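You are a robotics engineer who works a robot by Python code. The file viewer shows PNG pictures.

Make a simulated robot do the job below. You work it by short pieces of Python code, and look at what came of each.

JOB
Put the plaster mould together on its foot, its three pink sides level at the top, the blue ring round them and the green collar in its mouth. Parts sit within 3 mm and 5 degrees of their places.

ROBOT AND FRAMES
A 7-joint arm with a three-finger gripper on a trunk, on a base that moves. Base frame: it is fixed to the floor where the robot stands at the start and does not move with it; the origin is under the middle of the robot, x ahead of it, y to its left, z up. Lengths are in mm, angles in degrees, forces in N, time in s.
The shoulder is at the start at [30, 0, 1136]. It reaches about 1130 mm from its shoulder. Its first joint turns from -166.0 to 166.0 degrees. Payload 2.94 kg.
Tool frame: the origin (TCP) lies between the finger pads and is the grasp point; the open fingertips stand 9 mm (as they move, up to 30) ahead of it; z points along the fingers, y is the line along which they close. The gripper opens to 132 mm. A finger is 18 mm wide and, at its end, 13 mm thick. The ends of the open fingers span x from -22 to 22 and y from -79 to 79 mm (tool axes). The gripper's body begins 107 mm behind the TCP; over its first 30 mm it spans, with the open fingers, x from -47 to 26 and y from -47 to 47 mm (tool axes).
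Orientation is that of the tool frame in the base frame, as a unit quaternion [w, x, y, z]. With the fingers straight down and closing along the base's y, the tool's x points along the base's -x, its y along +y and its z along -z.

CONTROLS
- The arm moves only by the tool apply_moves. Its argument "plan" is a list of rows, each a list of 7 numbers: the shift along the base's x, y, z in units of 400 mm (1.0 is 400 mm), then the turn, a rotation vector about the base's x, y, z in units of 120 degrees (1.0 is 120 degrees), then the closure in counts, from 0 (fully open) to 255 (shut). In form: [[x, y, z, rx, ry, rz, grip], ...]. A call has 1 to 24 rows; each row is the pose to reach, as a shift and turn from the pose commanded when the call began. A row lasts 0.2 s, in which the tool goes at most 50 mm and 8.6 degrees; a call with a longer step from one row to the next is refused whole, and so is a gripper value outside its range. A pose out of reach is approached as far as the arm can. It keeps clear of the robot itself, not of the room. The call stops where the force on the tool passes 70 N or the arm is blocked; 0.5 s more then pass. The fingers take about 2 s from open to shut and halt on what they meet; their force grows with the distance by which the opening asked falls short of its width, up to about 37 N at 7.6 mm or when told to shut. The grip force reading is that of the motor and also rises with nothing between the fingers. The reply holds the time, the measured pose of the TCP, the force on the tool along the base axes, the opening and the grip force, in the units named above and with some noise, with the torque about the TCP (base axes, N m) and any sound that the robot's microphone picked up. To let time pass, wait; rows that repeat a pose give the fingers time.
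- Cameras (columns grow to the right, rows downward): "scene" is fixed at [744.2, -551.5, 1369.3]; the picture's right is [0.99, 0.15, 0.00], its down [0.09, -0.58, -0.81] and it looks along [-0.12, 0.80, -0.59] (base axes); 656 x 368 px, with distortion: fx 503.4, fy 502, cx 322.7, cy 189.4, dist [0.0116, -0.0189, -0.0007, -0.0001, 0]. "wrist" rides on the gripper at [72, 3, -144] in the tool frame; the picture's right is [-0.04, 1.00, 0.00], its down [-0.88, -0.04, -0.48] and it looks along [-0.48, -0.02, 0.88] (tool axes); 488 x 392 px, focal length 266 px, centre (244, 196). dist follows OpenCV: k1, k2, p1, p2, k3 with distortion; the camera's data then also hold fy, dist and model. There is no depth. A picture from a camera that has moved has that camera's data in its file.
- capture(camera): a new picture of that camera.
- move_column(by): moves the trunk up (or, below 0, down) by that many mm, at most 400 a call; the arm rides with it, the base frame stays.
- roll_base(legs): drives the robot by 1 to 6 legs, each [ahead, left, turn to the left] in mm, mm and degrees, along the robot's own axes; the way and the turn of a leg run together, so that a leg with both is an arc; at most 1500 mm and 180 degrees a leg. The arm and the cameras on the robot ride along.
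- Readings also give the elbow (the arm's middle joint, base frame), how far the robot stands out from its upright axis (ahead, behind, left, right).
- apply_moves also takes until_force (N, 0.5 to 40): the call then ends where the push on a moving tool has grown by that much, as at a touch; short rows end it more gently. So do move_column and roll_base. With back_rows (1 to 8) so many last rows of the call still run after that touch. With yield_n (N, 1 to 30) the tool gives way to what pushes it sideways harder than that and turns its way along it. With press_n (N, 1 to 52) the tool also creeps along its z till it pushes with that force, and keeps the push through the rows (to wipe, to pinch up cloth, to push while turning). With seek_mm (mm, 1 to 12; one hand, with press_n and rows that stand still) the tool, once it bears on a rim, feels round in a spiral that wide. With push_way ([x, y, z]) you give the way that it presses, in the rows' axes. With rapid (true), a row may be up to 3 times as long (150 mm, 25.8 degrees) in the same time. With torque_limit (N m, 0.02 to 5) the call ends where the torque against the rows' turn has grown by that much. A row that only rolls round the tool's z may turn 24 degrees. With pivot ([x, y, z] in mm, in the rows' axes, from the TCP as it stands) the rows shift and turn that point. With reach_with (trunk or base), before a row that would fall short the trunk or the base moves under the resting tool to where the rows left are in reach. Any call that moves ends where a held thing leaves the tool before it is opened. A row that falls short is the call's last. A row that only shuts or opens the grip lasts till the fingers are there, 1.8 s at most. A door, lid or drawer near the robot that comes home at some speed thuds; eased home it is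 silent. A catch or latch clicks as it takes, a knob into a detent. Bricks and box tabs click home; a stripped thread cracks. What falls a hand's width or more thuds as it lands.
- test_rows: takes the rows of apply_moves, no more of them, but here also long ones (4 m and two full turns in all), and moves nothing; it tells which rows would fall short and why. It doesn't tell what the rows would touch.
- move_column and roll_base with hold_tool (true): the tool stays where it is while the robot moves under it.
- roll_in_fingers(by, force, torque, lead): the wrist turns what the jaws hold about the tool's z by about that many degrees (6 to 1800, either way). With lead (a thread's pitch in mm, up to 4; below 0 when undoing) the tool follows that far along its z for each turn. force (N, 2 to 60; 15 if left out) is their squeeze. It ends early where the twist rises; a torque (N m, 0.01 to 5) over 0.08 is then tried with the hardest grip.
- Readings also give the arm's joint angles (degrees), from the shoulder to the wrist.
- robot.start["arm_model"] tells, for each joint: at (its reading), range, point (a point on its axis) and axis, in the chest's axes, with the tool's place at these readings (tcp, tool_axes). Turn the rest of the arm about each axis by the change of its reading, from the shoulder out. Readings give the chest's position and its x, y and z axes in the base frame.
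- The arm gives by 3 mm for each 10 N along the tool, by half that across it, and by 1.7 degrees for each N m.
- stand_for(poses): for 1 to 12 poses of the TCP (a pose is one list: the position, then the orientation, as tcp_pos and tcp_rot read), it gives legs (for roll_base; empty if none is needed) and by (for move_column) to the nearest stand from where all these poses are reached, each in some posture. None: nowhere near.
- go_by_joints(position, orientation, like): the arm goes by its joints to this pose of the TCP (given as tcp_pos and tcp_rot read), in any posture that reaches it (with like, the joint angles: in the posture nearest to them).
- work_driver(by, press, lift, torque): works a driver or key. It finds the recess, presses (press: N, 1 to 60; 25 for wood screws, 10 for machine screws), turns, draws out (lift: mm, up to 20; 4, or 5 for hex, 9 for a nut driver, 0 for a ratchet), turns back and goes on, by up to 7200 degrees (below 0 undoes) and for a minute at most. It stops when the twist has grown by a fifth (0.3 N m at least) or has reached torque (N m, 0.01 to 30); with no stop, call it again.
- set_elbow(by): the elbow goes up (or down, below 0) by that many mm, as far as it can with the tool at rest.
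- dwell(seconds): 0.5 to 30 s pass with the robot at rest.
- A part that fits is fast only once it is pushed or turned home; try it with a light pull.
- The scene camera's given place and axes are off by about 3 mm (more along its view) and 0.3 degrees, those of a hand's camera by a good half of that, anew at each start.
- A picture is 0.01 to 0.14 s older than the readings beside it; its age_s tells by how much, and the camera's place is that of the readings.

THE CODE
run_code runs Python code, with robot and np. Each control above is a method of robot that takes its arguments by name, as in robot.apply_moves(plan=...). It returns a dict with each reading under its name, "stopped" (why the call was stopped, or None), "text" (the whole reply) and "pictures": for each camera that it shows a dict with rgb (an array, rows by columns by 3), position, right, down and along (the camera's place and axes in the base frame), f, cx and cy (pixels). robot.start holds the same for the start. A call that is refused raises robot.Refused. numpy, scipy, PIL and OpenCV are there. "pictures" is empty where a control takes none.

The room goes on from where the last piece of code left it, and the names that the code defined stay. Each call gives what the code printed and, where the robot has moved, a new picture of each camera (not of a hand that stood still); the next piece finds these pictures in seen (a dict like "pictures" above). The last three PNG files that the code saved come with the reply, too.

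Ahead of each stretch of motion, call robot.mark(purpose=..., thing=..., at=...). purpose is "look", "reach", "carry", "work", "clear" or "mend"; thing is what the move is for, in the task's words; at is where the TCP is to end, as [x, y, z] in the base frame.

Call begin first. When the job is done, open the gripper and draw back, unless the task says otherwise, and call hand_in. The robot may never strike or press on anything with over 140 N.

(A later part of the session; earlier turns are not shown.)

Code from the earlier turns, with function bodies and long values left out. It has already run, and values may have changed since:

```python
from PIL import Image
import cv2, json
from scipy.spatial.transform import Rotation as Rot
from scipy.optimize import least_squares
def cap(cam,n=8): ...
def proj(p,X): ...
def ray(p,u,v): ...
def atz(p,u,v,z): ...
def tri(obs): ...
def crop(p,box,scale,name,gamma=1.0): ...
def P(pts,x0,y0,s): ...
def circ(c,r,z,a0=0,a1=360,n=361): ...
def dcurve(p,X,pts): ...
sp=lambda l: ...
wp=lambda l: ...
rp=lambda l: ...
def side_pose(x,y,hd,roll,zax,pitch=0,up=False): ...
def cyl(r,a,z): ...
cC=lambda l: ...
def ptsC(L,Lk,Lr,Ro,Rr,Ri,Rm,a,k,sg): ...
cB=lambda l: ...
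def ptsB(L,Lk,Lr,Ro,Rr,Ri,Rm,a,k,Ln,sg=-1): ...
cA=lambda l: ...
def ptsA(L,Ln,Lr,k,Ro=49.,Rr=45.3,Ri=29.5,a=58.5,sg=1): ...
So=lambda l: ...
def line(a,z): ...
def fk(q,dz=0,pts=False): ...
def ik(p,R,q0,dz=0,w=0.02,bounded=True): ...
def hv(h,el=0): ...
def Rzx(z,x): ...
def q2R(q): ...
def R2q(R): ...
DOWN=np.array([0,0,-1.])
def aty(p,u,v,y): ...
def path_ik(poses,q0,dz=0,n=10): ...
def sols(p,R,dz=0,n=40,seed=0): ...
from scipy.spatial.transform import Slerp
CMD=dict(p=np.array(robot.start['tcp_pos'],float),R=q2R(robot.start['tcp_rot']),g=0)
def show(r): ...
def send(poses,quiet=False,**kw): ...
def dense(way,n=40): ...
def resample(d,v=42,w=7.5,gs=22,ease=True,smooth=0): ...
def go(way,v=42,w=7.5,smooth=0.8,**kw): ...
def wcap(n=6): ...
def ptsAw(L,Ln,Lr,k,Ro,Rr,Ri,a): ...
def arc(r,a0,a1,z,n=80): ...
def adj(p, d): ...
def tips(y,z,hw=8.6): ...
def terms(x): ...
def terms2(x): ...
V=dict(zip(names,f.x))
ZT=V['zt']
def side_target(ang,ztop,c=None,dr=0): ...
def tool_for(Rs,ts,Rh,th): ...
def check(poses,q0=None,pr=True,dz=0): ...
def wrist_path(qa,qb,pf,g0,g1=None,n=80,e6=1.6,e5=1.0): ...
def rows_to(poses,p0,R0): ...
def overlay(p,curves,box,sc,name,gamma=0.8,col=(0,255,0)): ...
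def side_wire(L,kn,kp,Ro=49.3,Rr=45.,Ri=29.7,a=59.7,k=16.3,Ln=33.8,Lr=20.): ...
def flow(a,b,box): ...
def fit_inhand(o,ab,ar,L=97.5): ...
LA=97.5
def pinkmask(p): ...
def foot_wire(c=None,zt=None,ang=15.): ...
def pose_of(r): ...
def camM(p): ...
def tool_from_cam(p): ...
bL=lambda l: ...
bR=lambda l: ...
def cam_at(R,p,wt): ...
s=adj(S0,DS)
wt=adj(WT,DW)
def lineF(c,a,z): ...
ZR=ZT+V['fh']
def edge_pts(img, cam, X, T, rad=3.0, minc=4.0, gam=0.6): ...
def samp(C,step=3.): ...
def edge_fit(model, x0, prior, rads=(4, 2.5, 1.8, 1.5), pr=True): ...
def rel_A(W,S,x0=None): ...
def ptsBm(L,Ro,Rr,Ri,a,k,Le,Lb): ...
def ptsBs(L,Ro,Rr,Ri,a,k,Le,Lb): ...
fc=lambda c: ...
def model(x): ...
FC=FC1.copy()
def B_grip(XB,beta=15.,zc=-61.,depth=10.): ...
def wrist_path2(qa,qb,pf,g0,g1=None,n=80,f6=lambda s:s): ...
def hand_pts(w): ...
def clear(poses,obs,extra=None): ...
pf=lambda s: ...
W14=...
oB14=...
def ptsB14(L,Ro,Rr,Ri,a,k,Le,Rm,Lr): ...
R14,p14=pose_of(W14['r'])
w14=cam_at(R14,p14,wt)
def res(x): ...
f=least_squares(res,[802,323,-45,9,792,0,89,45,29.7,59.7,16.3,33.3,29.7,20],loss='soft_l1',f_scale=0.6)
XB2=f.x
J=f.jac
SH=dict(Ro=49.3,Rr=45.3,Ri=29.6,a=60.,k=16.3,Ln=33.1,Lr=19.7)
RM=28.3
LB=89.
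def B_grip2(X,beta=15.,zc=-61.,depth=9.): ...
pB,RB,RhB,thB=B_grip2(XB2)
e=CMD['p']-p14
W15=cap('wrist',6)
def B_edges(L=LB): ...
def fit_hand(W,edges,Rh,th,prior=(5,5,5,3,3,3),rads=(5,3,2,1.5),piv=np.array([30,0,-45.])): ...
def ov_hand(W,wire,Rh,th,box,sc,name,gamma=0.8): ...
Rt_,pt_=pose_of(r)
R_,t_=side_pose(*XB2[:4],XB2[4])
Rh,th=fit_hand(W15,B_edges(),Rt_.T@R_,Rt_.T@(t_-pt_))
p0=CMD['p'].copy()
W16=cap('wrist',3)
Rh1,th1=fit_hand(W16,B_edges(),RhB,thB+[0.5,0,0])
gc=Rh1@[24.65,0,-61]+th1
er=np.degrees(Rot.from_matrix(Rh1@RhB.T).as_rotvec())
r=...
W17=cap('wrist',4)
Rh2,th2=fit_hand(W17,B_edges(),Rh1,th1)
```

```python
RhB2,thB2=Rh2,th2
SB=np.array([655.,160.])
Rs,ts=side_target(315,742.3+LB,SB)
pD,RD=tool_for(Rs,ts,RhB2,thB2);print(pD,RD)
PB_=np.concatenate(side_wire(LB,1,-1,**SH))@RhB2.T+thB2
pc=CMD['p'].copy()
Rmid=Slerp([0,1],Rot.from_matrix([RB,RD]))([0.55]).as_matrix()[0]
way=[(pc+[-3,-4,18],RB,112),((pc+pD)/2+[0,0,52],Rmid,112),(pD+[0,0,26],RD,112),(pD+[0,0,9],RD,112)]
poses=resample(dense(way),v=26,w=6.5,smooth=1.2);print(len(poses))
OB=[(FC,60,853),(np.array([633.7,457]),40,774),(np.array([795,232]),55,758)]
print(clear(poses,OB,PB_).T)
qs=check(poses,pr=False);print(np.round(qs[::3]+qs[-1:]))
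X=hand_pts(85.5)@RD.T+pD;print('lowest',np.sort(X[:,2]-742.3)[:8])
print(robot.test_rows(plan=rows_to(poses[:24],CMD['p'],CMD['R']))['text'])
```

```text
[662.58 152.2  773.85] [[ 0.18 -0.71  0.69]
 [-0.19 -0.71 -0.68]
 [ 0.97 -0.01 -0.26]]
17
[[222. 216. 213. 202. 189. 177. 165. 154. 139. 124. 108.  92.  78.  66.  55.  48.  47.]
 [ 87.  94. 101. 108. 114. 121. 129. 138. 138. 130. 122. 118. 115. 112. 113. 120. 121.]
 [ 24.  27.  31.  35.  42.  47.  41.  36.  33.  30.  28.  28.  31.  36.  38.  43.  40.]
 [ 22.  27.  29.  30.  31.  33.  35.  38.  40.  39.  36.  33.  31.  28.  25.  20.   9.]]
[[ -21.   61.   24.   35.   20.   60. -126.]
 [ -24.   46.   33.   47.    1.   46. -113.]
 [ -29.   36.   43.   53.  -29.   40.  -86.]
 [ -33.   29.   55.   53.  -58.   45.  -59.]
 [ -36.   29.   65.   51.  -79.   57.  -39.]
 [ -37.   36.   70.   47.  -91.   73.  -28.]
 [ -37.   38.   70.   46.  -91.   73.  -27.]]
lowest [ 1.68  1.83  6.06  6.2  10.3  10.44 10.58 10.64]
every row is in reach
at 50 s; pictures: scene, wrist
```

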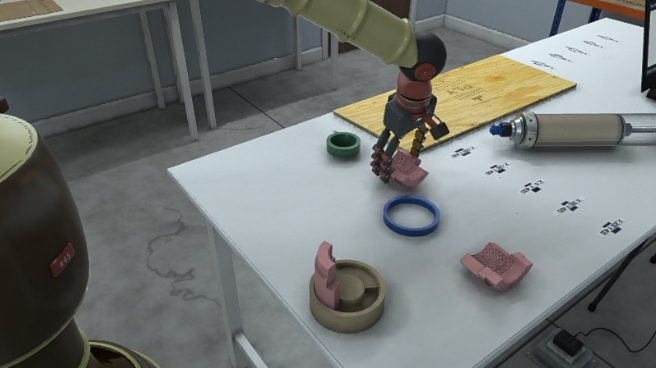

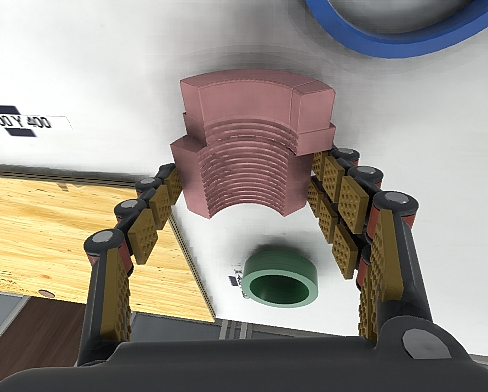

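```python
robot.mark(purpose='carry',thing='middle pink side',at=[float(v) for v in pD])
r=send(poses)
W18=cap('wrist',4);W18['r']=r;S18=cap('scene',6)
Rh3,th3=fit_hand(W18,B_edges(),RhB2,thB2)
Rt_,pt_=pose_of(r);print('up',(Rt_@Rh3)[:,2],'bottom',Rt_@(Rh3@[30,0,-LB]+th3)+pt_)
ov_hand(W18,side_wire(LB,1,-1,**SH),Rh3,th3,(140,40,350,250),4,'a.png')
overlay(s|{'rgb':S18['rgb']},[(c@Rh3.T+th3)@Rt_.T+pt_ for c in side_wire(LB,1,-1,**SH)],(230,130,390,270),7,'b.png')
```

```text
t 54.6 pos [662.9, 153.5, 782.3] rot [0.23, 0.733, -0.304, 0.563] F [0.1, 0.6, -2.5] T [0.05, 0.04, -0.01] w 85.5 gf 37.2 q [-36.8, 38.3, 66.7, 50.1, -91.4, 72.8, -25.2] stopped None
    joints allow a turn about the tool's z of [210.0, -150.0]
fit [-0.08 -0.02  0.44  0.1  -0.25  0.04] med res 0.2 n 182
up [ 0. -0.  1.] bottom [676.73 139.94 750.57]
at 55 s; pictures: scene, wrist, a.png, b.png
```

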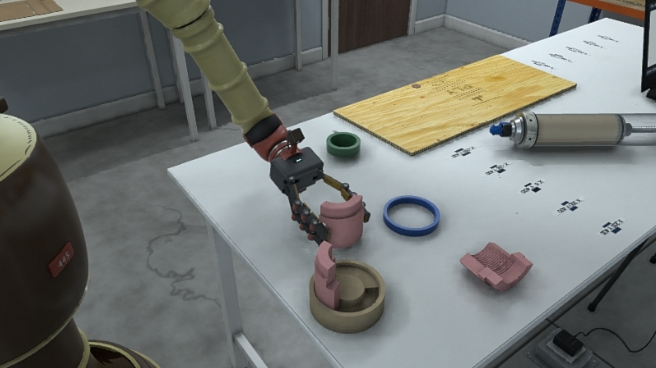

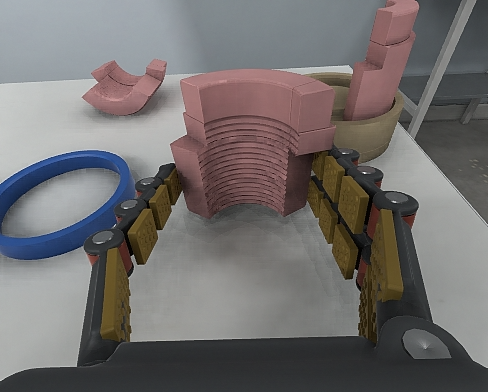

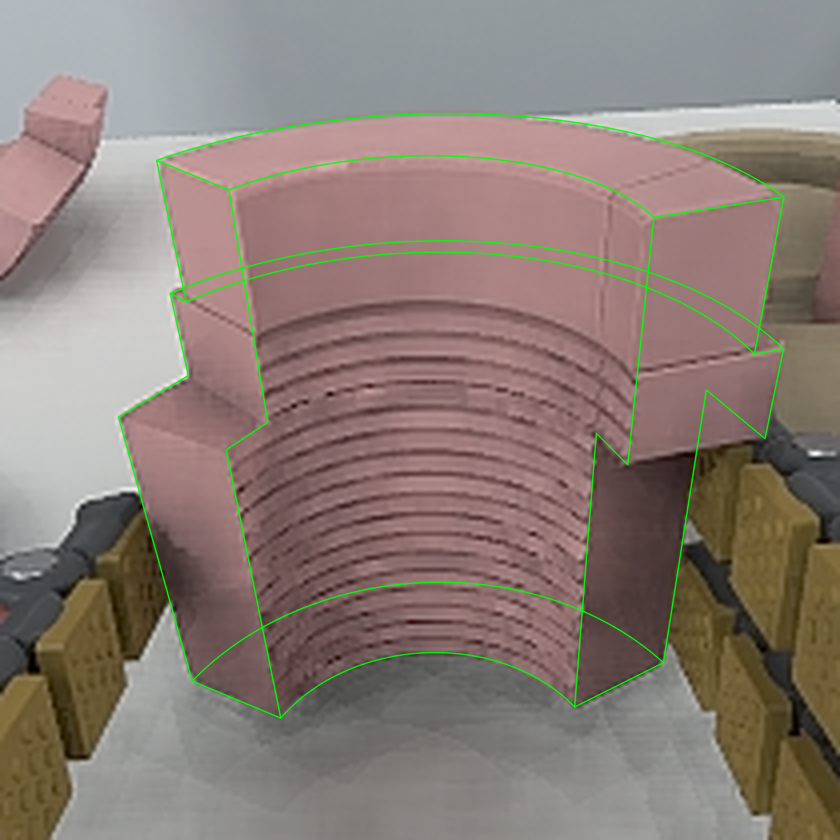

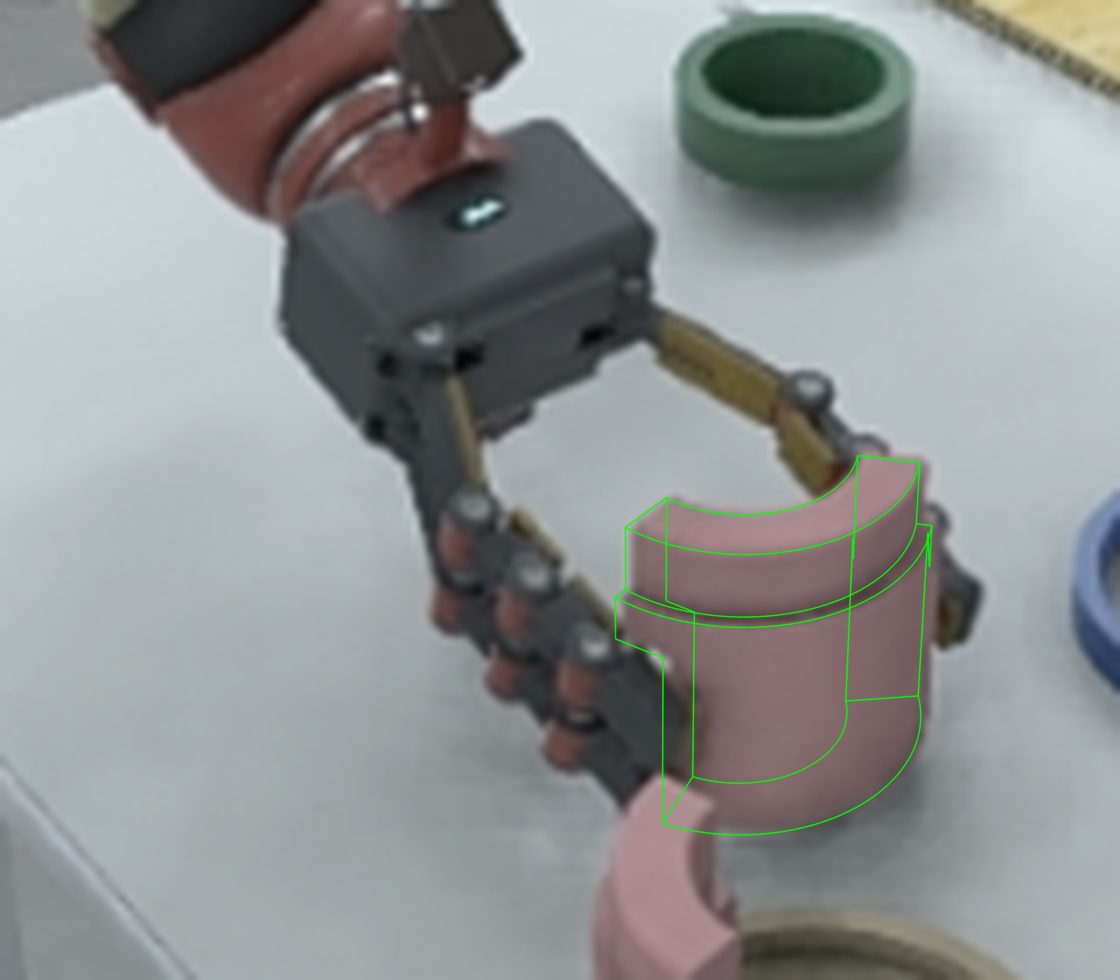

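```python
p0=CMD['p'].copy()
r=send([(p0+[0,0,-z],RD,112) for z in (3,6,8,10,12,14)],until_force=3)
W19=cap('wrist',3);W19['r']=r
Rh4,th4=fit_hand(W19,B_edges(),Rh3,th3)
Rt_,pt_=pose_of(r);print('up',(Rt_@Rh4)[:,2],'bottom',Rt_@(Rh4@[30,0,-LB]+th4)+pt_)
```

```text
t 56.4 pos [664.2, 153.6, 772.6] rot [0.231, 0.732, -0.304, 0.564] F [1.0, 0.9, -0.5] T [0.01, -0.01, 0.05] w 85.5 gf 37.1 q [-36.8, 39.9, 66.4, 49.3, -91.6, 72.8, -24.7] stopped stopped in row 6: the force on the tool changed by as much as was asked; the commanded pose now lies on the row's line, as far along as the tool got
    joints allow a turn about the tool's z of [210.0, -150.0]
    stopped in row 6 the force on the tool changed by as much as was asked; the commanded pose now lies on the row's line, as far along as the tool got
fit [ 0.01 -0.03  0.07 -0.11 -0.01 -0.03] med res 0.22 n 182
up [0. 0. 1.] bottom [678.11 139.88 740.93]
at 56 s; pictures: scene, wrist
```

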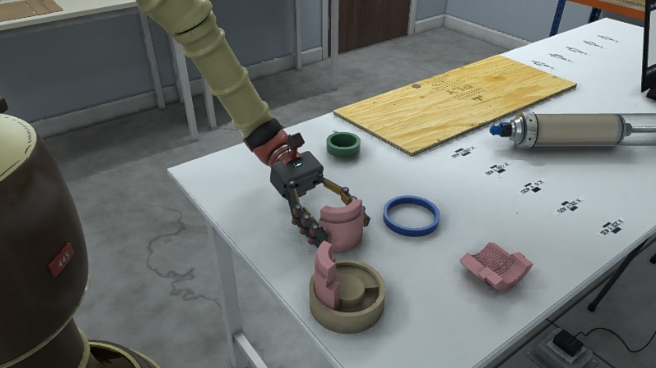

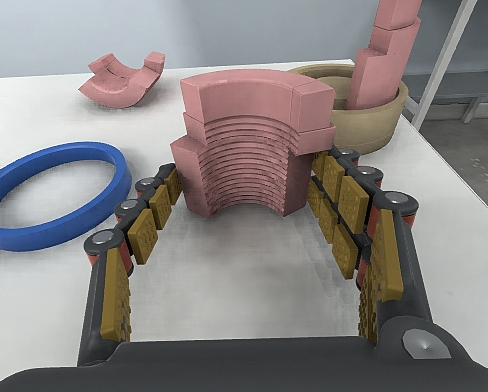

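```python
from scipy.spatial import cKDTree
def side_cloud(L,kn,kp,n=3.):
    Ro,Rr,Ri,a,k,Ln,Lr=SH.values();o=[]
    for z in np.arange(0,-L-.1,-n):
        a0,a1=(-(a+kn*k),a+kp*k) if z>-Ln else(-a,a);ro=Rr if z>-Lr else Ro
        for th in np.linspace(a0,a1,36):
            for r_ in np.linspace(Ri-1,ro,5): o.append(cyl(r_,th,z))
    return np.array(o)
def tipz(w): return 29.8-(65-np.sqrt(65**2-(w/2-18.2)**2)) if w>36.4 else 29.5
def finger_cloud(w):
    t=tipz(w);o=[]
    for z in np.arange(t,t-85,-4):
        th=13 if z>t-18 else 20
        for y in np.linspace(0,th,4):
            o+=[[x,w/2+y,z] for x in np.linspace(-22,22,11)]+[[x,-w/2-y,z] for x in np.linspace(-9,9,5)]
    return np.array(o)
def mind(poses,cloud):
    T=cKDTree(cloud);return np.array([T.query(np.vstack([finger_cloud(132.2*(1-g/255)),hand_pts(0)[-60:]])@R.T+p)[0].min() for p,R,g in poses]).round(0)
RsB=Rt_@Rh4;tsB=Rt_@th4+pt_;angB=np.degrees(np.arctan2(RsB[1,0],RsB[0,0]))%360;print(tsB,angB)
RsB,tsB=side_target(angB,tsB[2],tsB[:2])
def top_grip(Rs,ts,loc,inside_pair=True,depth=16.):
    u=hv(loc);Rl=np.stack([np.cross(-u if inside_pair else u,DOWN),-u if inside_pair else u,DOWN],1)
    rr=(45.2+np.sqrt(RM**2-(22 if inside_pair else 9)**2))/2
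    pl=u*rr+[0,0,29.5-depth]
    return Rs@pl+ts,Rs@Rl,Rl.T,-Rl.T@pl
pG,RG_,RhG,thG=top_grip(RsB,tsB,-16.3);print(pG,RG_[:,0])
p0=CMD['p'].copy();R0=CMD['R'].copy()
rel=[(p0,R0,45)]
save=dict(CMD);CMD['g']=45
sl=Slerp([0,1],Rot.from_matrix([R0,RG_]))
p1=p0-38*R0[:,2]+[0,0,6]
way=[(p1,R0,45),(p1+[-2,2,62],sl([0.3]).as_matrix()[0],70),(pG+[-14,20,52],sl([0.75]).as_matrix()[0],140),(pG+[0,0,34],RG_,172)]
poses=rel+resample(dense(way),v=30,w=7.5,smooth=0.9);CMD.update(save);print(len(poses))
print(mind(poses,side_cloud(LB,1,-1)@RsB.T+tsB));print(clear(poses,OB).T)
qs=check(poses,pr=False);print(np.round(qs[::3]+qs[-1:]))
print(robot.test_rows(plan=rows_to(poses[:24],CMD['p'],CMD['R']))['text'])
```

```text
[657.09 161.21 829.94] 314.9901034911449
[672.21 133.57 843.44] [-0.88 -0.48  0.  ]
20
[ 7.  7. 12. 21. 26. 23. 23. 24. 23. 25. 29. 32. 35. 36. 37. 36. 31. 26. 21. 19.]
[[ 44.  58.  77.  88.  94.  99. 105. 109. 101.  93.  85.  77.  71.  66.  61.  50.  43.  38.  36.  35.]
 [116. 114. 107.  99. 103. 117. 136. 157. 172. 181. 189. 201. 214. 230. 238. 240. 241. 243. 247. 249.]
 [ 20.  25.  37.  48.  60.  73.  87.  99. 108. 115. 123. 130. 136. 140. 140. 134. 129. 124. 119. 117.]
 [  0.   6.  17.  23.  31.  39.  48.  56.  62.  68.  75.  82.  90.  99. 107. 105. 105. 105. 105. 105.]]
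[[-37.  41.  65.  48. -91.  73. -25.]
 [-40.  37.  65.  50. -81.  74. -25.]
 [-38.  32.  61.  49. -64.  72. -23.]
 [-33.  28.  58.  48. -49.  69. -21.]
 [-27.  25.  57.  47. -34.  66. -19.]
 [-20.  21.  56.  48. -19.  62. -17.]
 [-13.  19.  58.  49.  -3.  55. -17.]
 [-12.  19.  59.  49.  -0.  54. -17.]]
every row is in reach
at 56 s; pictures: scene, wrist
```

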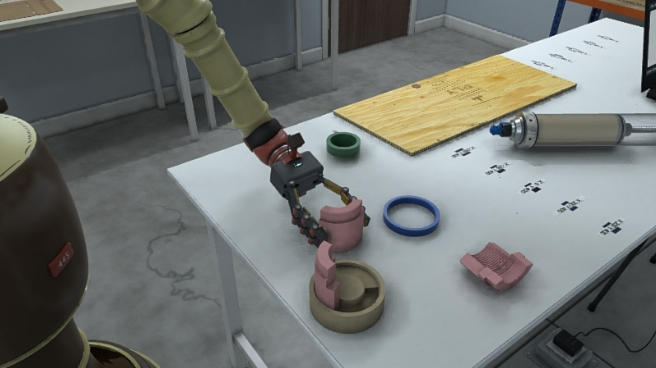

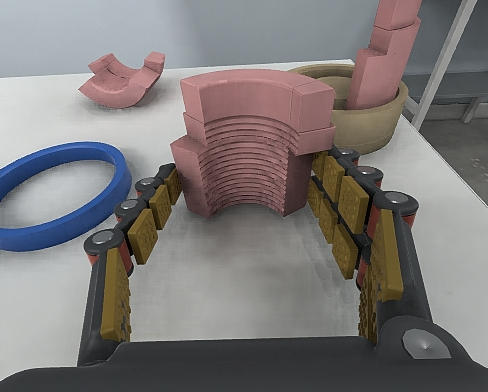

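```python
robot.mark(purpose='clear',thing='middle pink side',at=[float(v) for v in p0])
r=send(poses[:1])
robot.mark(purpose='reach',thing='middle pink side',at=[float(v) for v in pG])
r=send(poses[1:])
W20=cap('wrist',8);W20['r']=r;S20=cap('scene',6)
Rt_,pt_=pose_of(r)
ov_hand(W20,side_wire(LB,1,-1,**SH),Rt_.T@RsB,Rt_.T@(tsB-pt_),(170,60,330,260),5,'a.png')
crop(W20,(170,60,330,260),5,'c.png',0.8)
overlay(s|{'rgb':S20['rgb']},[c@RsB.T+tsB for c in side_wire(LB,1,-1,**SH)],(290,150,390,270),8,'b.png')
```

```text
t 57.4 pos [664.2, 153.3, 772.7] rot [0.229, 0.734, -0.301, 0.565] F [0.5, -0.4, 1.1] T [0.0, -0.02, -0.02] w 108.8 gf 0.0 q [-36.7, 39.9, 66.3, 49.3, -91.6, 72.8, -24.8] stopped None
    mean force [0.19, 0.09, 0.09]
    joints allow a turn about the tool's z of [210.0, -150.0]
t 62.1 pos [671.0, 130.9, 876.2] rot [0.0, -0.246, 0.969, -0.003] F [-0.4, -0.6, 0.3] T [0.0, 0.01, 0.0] w 42.8 gf 0.0 q [-11.7, 17.2, 58.2, 51.7, -0.4, 52.4, -16.7] stopped None
    joints allow a turn about the tool's z of [180.0, -150.0]
at 62 s; pictures: scene, wrist, a.png, c.png, b.png
```

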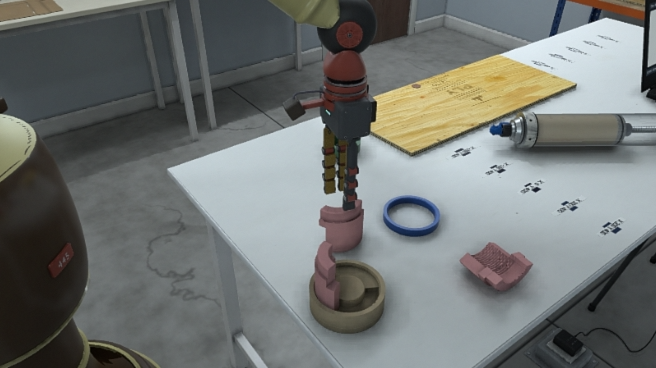

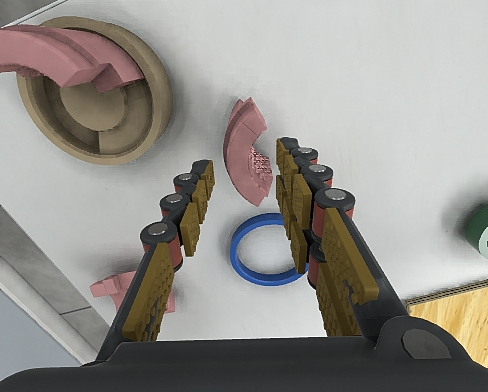

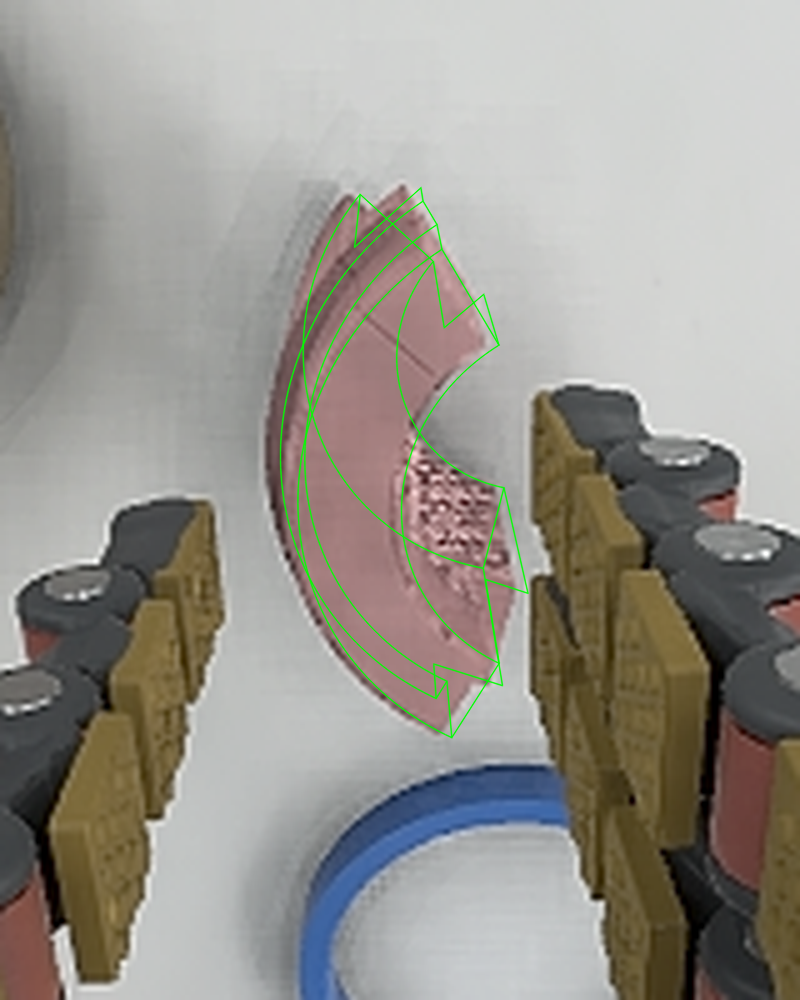

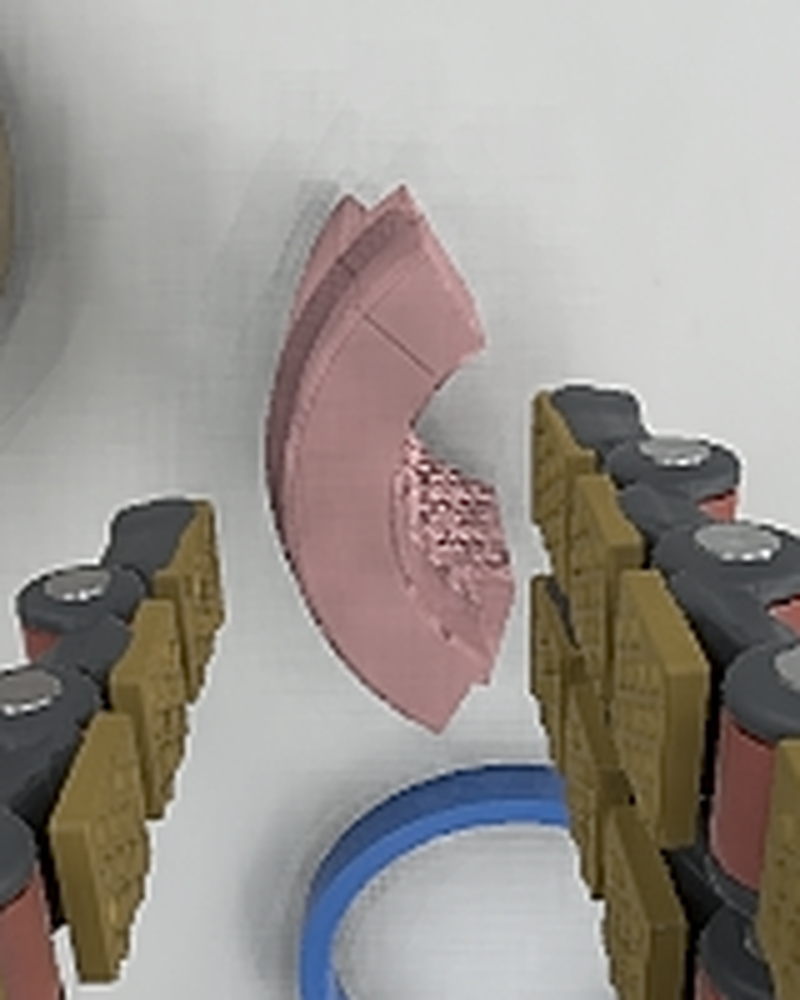

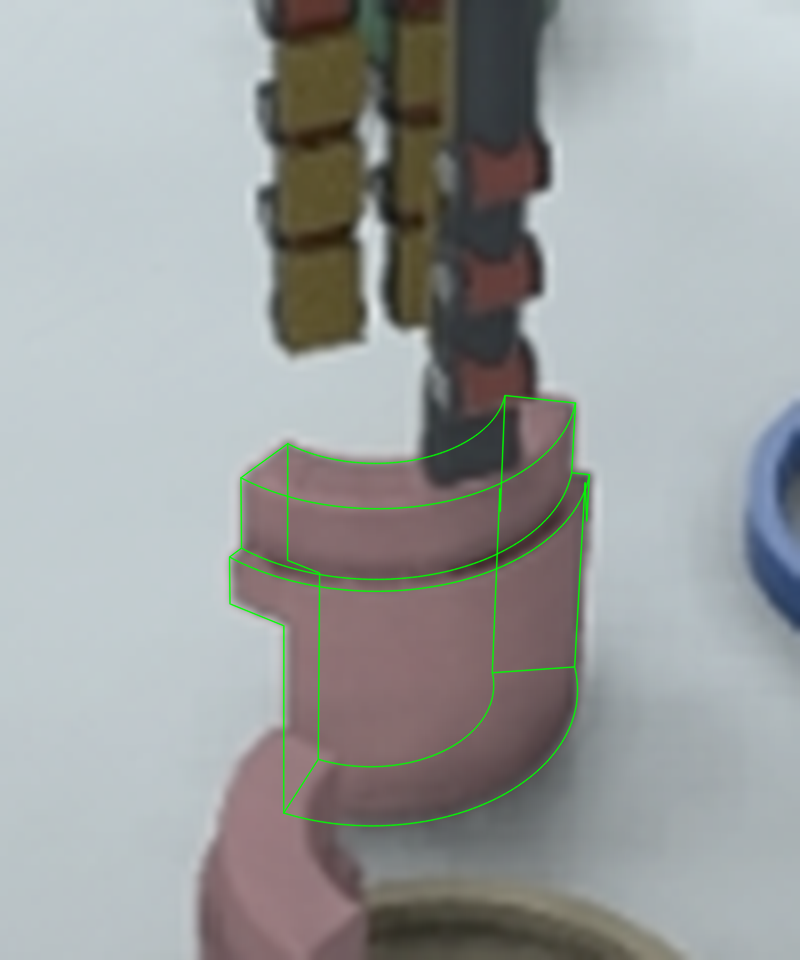

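```python
def side_in(X,L,kn,kp,m=0.35):
    Ro,Rr,Ri,a,k,Ln,Lr=SH.values();r_=np.hypot(X[...,0],X[...,1]);th=np.degrees(np.arctan2(X[...,1],X[...,0]));z=X[...,2]
    up=z>-Ln;a0=np.where(up,-(a+kn*k),-a);a1=np.where(up,a+kp*k,a);top=z>-Lr
    return (z<-m)&(z>-L+m)&(r_>np.where(top,RM,Ri)+m)&(r_<np.where(z>-Lr-m,Rr,Ro)-m)&(th>a0+m*1.5)&(th<a1-m*1.5)
def finger_in(X,w,m=1.5):
    t=tipz(w);x,y,z=X[...,0],X[...,1],X[...,2];th=np.where(z>t-17,13,23);kx=np.where(z>t-17,0,2.5)
    dist=(z<t+m)&(z>t-150)
    return dist&(((y>w/2-m)&(y<w/2+th+m)&(abs(x)<22+kx+m))|((y<-w/2+m)&(y>-w/2-th-m)&(abs(x)<9+kx+m)))
def foot_in(X,c,m=0.35):
    r_=np.hypot(X[...,0]-c[0],X[...,1]-c[1]);z=X[...,2]
    return (z>ZT)&(((r_<V['Ro']-m)&(r_>V['Ri']-0.5+m)&(z<ZR-m))|((r_<27.3-m)&(z<ZR-2-m))|((r_<V['Ro']-m)&(z<ZR-27)))
def side_edges(L,kn,kp,cam):
    Ro,Rr,Ri,a,k,Ln,Lr=SH.values();an=-(a+kn*k);ap=a+kp*k
    c=[arc(Ro-.4,-a,a,-L+.4),arc(Ri,-a,a,-L),arc(Rr-.4,an,ap,-.4),arc(RM+.3,an,ap,-.3),arc(Ro,an,ap,-Lr)]
    for a0,a1,kk in((-a,an,kn),(a,ap,kp)):
        c+=[[cyl(Ro,a0,-L+2),cyl(Ro,a0,-Ln)],arc(Ro,a0,a1,-Ln,10),[cyl(Ro,a1,-Ln),cyl(Ro,a1,-Lr)],[cyl(Ro,a1,-Lr),cyl(Rr,a1,-Lr)],[cyl(Rr,a1,-Lr),cyl(Rr,a1,-1.5)],[cyl(Rr-1,a1,0),cyl(RM+1,a1,0)],[cyl(RM,a1,-1),cyl(RM,a1,-Lr)],[cyl(Ri,a0,-Ln),cyl(Ri,a0,-L)],[cyl(Ri,a0,-L),cyl(Ro-2,a0,-L)]]
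        aa=a1 if kk>0 else a0;c+=[[cyl(Ri,aa,-Ln),cyl(Ro,aa,-Ln)]]
    d=np.hypot(cam[0],cam[1]);b=np.degrees(np.arctan2(cam[1],cam[0]))
    for r_,z0,z1,lo,hi in((Ro,-Ln,-L+2,-a,a),(Ro,-Lr,-Ln,an,ap),(Rr,-1.5,-Lr,an,ap)):
        if d>r_:
            for sg in(-1,1):
                th=(b+sg*np.degrees(np.arccos(r_/d))+180)%360-180
                if lo<th<hi: c.append([cyl(r_,th,z0),cyl(r_,th,z1)])
    S_=[samp(q,2.) for q in c];return np.vstack([q[0] for q in S_]),np.vstack([q[1] for q in S_])
def visible(X,cam,solids):
    d=cam-X;d/=np.linalg.norm(d,axis=1)[:,None];Q=X[:,None,:]+d[:,None,:]*np.arange(1.2,170,1.0)[None,:,None]
    hit=np.zeros(len(X),bool)
    for f_ in solids: hit|=f_(Q).any(1)
    return ~hit
def sol_side(R,t,L,kn,kp,m=0.35): return lambda Q:side_in((Q-t)@R,L,kn,kp,m)
def sol_fing(R,p,w): return lambda Q:finger_in((Q-p)@R,w)
def vis_side(R,t,spec,cam,others):
    cp=np.array(cam['position']);X,T=side_edges(*spec,R.T@(cp-t))
    ok=visible(X@R.T+t,cp,[sol_side(R,t,*spec)]+others);return X[ok],T[ok]
def fit_hand2(W,spec,Rh,th,prior=(5,5,5,2,2,3),rads=(4,3,2,1.5),piv=np.array([33,0,-15.]),others=(),name=None,box=(170,60,330,260),sc=5):
    w=W['r']['width']
    for it in range(2):
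        X,T=vis_side(Rh,th,spec,wt,[sol_fing(np.eye(3),np.zeros(3),w)]+list(others));c0=Rh@piv+th;Rh_=Rh
        def pose(x):
            R=Rot.from_rotvec(np.radians(x[3:6])).as_matrix()@Rh_;return R,c0+x[:3]-R@piv
        def model(x):
            R,t=pose(x);return [(W['f32'],wt,X@R.T+t,T@R.T)]
        Rh,th=pose(edge_fit(model,np.zeros(6),prior,rads if it==0 else rads[-2:],pr=True))
    if name: dots(wt|{'rgb':W['rgb']},[X@Rh.T+th],box,sc,name)
    return Rh,th
def dots(p,sets,box,sc,name,gamma=0.8):
    a=(255*(p['rgb']/255.)**gamma).astype(np.uint8)
    im=np.array(Image.fromarray(a).crop(box).resize(((box[2]-box[0])*sc,(box[3]-box[1])*sc),Image.LANCZOS))
    for X,cc in zip(sets,[(0,255,0),(0,120,255),(255,255,0),(255,0,0),(0,255,255)]):
        for u in (proj(p,X)-box[:2])*sc-0.5: cv2.circle(im,tuple(np.round(u*16).astype(int)),22,cc,-1,cv2.LINE_AA,4)
    Image.fromarray(im).save(name)
SPB=(LB,1,-1)
Rh5,th5=fit_hand2(W20,SPB,Rt_.T@RsB,Rt_.T@(tsB-pt_)+[0,-1.8,0],prior=(5,5,2,.3,.3,3),name='a.png')
print('axis in tool',th5,'want',thG,'rot',np.degrees(Rot.from_matrix(Rh5@RhG.T).as_rotvec()))
print('world',Rt_@th5+pt_,tsB)
```

```text
fit [ 0.91 -0.59 -1.65  0.03  0.12 -0.2 ] med res 0.17 n 287
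fit [ 0.    0.   -0.03  0.01  0.05  0.01] med res 0.16 n 290
axis in tool [-1.33 31.13 44.38] want [ 0.  31.5 13.5] rot [-0.29  0.08 -0.39]
world [657.38 158.64 831.64] [657.09 161.21 829.94]
at 62 s; pictures: a.png
```

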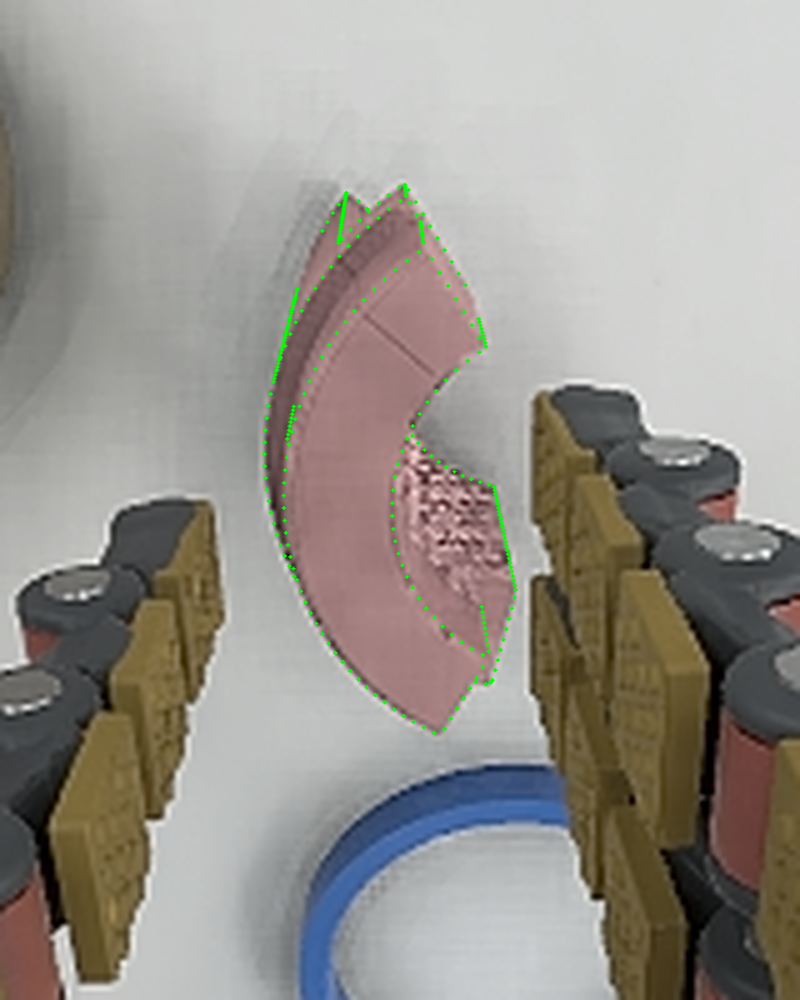

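```python
R0=CMD['R'].copy();p0=CMD['p']+R0@(th5-thG)
r=go([(CMD['p']+R0@((th5-thG)*[1,1,0.35]),R0,174),(p0,R0,176)],v=14,smooth=0.3)
W21=cap('wrist',3);W21['r']=r
Rh6,th6=fit_hand2(W21,SPB,Rh5,thG,prior=(5,5,3,.3,.3,3),name='a.png')
print('axis in tool',th6,'want',thG)
d=th6-thG
if np.abs(d[:2]).max()<2.5 and r['wrist_force'][2]<3:
    r=send([(p0,R0,220),(p0,R0,220),(p0,R0,220)])
    W22=cap('wrist',3);W22['r']=r
    Rh7,th7=fit_hand2(W22,SPB,Rh6,th6*[0,0,1]+thG*[1,1,0],name='b.png');print(th7,np.degrees(Rot.from_matrix(Rh7@RhG.T).as_rotvec()))
    if 24<r['width']<31:
        r=send([(p0+[0,0,4],R0,220),(p0+[0,0,12],R0,220),(p0+[0,0,12],R0,220),(p0+[0,0,12],R0,220)])
        W23=cap('wrist',5);W23['r']=r;S23=cap('scene',5)
        Rh8,th8=fit_hand2(W23,SPB,Rh7,th7,name='c.png');print(th8,np.degrees(Rot.from_matrix(Rh8@RhG.T).as_rotvec()))
```

```text
t 64.4 pos [672.4, 132.9, 847.1] rot [0.003, -0.246, 0.969, -0.001] F [-0.5, 0.3, -0.6] T [0.0, 0.0, -0.03] w 41.3 gf 0.1 q [-11.6, 19.8, 58.8, 51.0, 0.0, 49.8, -17.0] stopped None
    joints allow a turn about the tool's z of [180.0, -150.0]
fit [ 0.3  -0.76  0.42  0.24  0.26 -0.18] med res 0.18 n 265
fit [-0.02 -0.01  0.05  0.02  0.03  0.02] med res 0.16 n 271
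axis in tool [ 0.3  30.77 14.07] want [ 0.  31.5 13.5]
t 66.0 pos [672.0, 132.6, 847.8] rot [0.002, -0.246, 0.969, -0.002] F [0.8, -0.5, -0.3] T [0.01, -0.04, 0.0] w 26.9 gf 30.0 q [-11.6, 19.8, 58.7, 51.0, -0.1, 50.0, -16.9] stopped None
    mean force [0.42, 0.07, 0.26]
    joints allow a turn about the tool's z of [180.0, -150.0]
fit [ 0.34  0.23  1.09  0.01 -0.09  0.17] med res 0.14 n 198
fit [ 0.03 -0.01 -0.   -0.01 -0.06 -0.  ] med res 0.15 n 204
[ 0.31 31.75 15.18] [-0.03  0.22 -0.39]
t 67.0 pos [671.2, 132.8, 859.6] rot [0.001, -0.248, 0.969, -0.001] F [-0.5, -0.6, -1.3] T [-0.05, -0.04, 0.04] w 26.9 gf 29.6 q [-11.6, 18.9, 58.2, 51.5, -0.1, 50.9, -16.9] stopped None
    mean force [-0.21, -0.11, -1.5]
    joints allow a turn about the tool's z of [180.0, -150.0]
fit [ 0.03  0.1  -0.35 -0.06  0.12 -0.18] med res 0.14 n 205
fit [-0.   -0.03  0.09 -0.02 -0.02  0.04] med res 0.15 n 204
[ 0.4  31.78 14.86] [-0.11  0.32 -0.53]
at 67 s; pictures: scene, wrist, a.png, b.png, c.png
```

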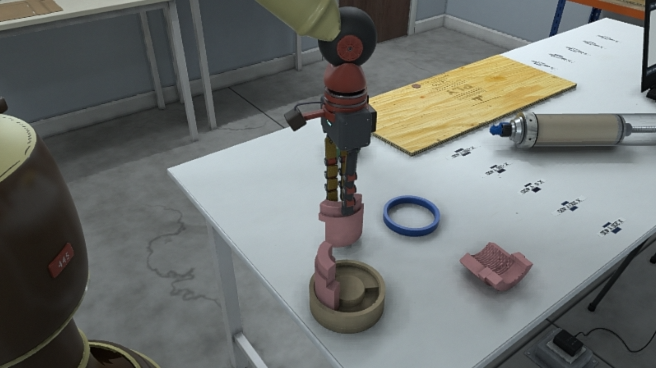

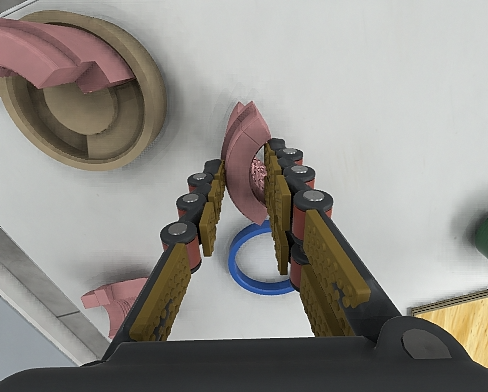

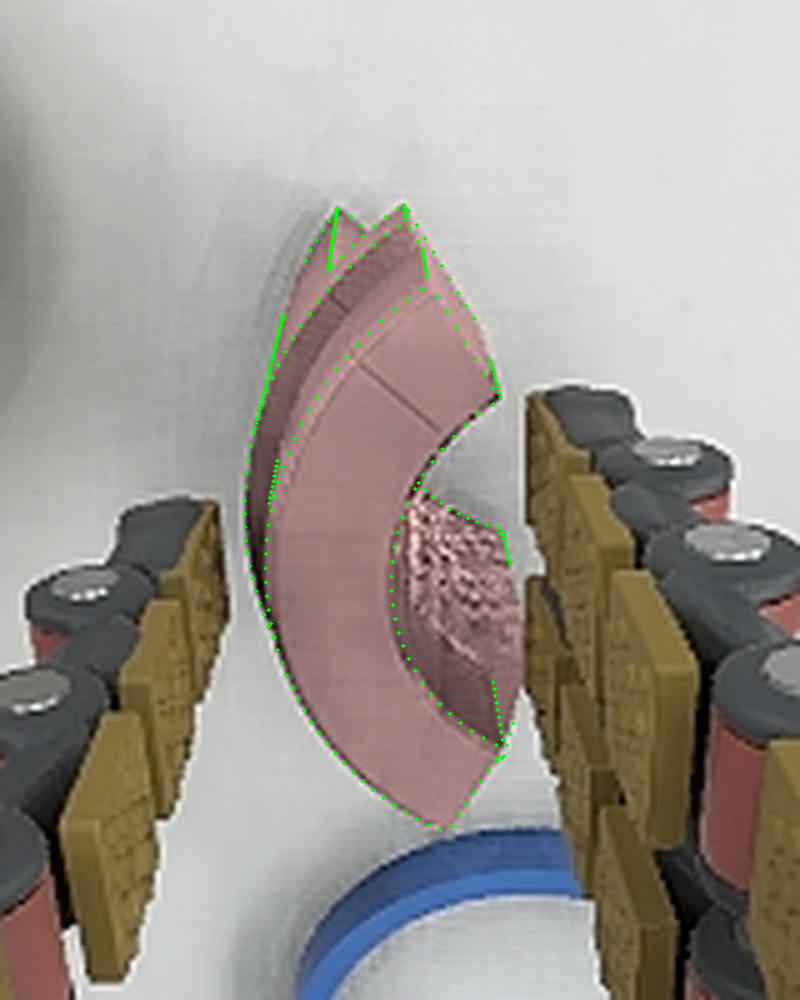

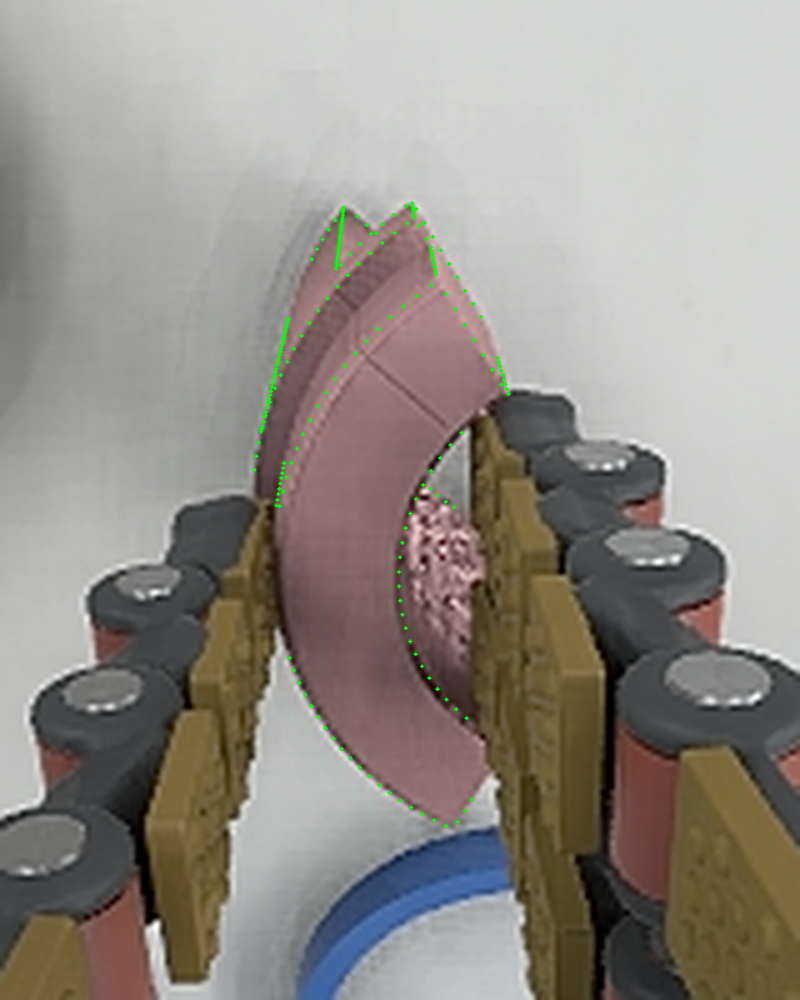

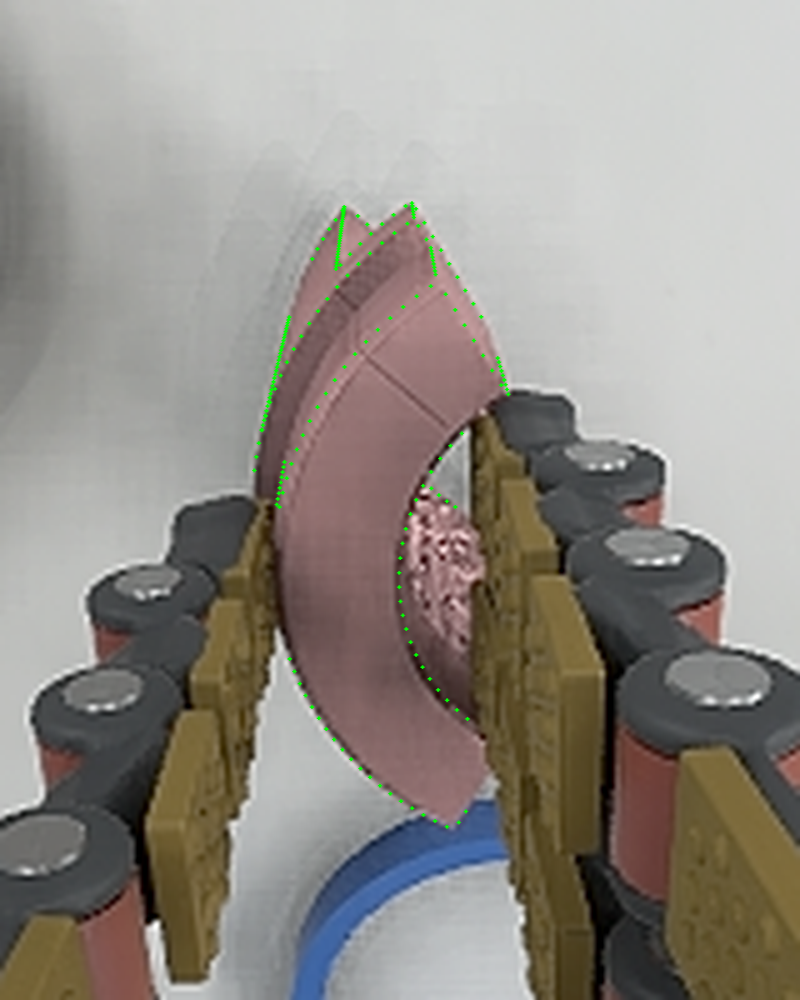

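```python
RhB3,thB3=Rh8,th8
FANG=14.2;RsA,tsA=side_target(FANG+180,852.2);cloudA=side_cloud(LA,-1,-1)@RsA.T+tsA
def tp(ang,zbot,c,L,Rh,th): return tool_for(*side_target(ang,zbot+L,c),Rh,th)
aB=FANG+300
w1=tp(aB,ZR+16,FC+[12,118],LB,RhB3,thB3);w2=tp(aB,ZR+18,FC+[42,55],LB,RhB3,thB3);w3=tp(aB,ZR+16,FC+[28,-8],LB,RhB3,thB3);w4=tp(aB,ZR+9,FC+4*hv(aB)[:2],LB,RhB3,thB3)
w0=(CMD['p']+[2,-4,26],CMD['R'])
poses=resample(dense([w+(220,) for w in(w0,w1,w2,w3,w4)]),v=24,w=7,smooth=0.7);print(len(poses))
cB_=side_cloud(LB,1,-1)@RhB3.T+thB3;TA=cKDTree(cloudA)
print([round(TA.query(cB_@R.T+p)[0].min()) for p,R,g in poses])
print(clear(poses,[(FC,60,ZR),(np.array([795,232]),55,758)],cB_).T)
pF,RF=tp(aB,ZR-18,FC,LB,RhB3,thB3)
robot.mark(purpose='carry',thing='middle pink side',at=[float(v) for v in pF])
r=send(poses)
W24=cap('wrist',8);W24['r']=r;S24=cap('scene',8)
crop(W24,(170,50,400,280),4,'a.png',0.7);crop(S24,(300,200,400,340),8,'b.png',0.7)
```

```text
12
[77, 69, 57, 49, 44, 38, 37, 39, 24, 23, 14, 4]
[[ 57.  47.  33.  22.  18.  19.  20.  20.  19.  18.  14.  11.]
 [ 53.  56.  59.  65.  77.  92. 110. 130. 152. 172. 179. 178.]
 [ 25.  41.  48.  54.  57.  58.  59.  59.  58.  57.  53.  50.]]
t 69.9 pos [712.9, -34.8, 894.9] rot [0.003, -0.235, 0.972, -0.004] F [0.0, 0.1, -2.8] T [0.0, -0.02, 0.02] w 26.9 gf 30.0 q [2.8, 21.8, 52.6, 49.7, -0.4, 55.1, -29.7] stopped None
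    joints allow a turn about the tool's z of [200.0, -140.0]
at 70 s; pictures: scene, wrist, a.png, b.png
```

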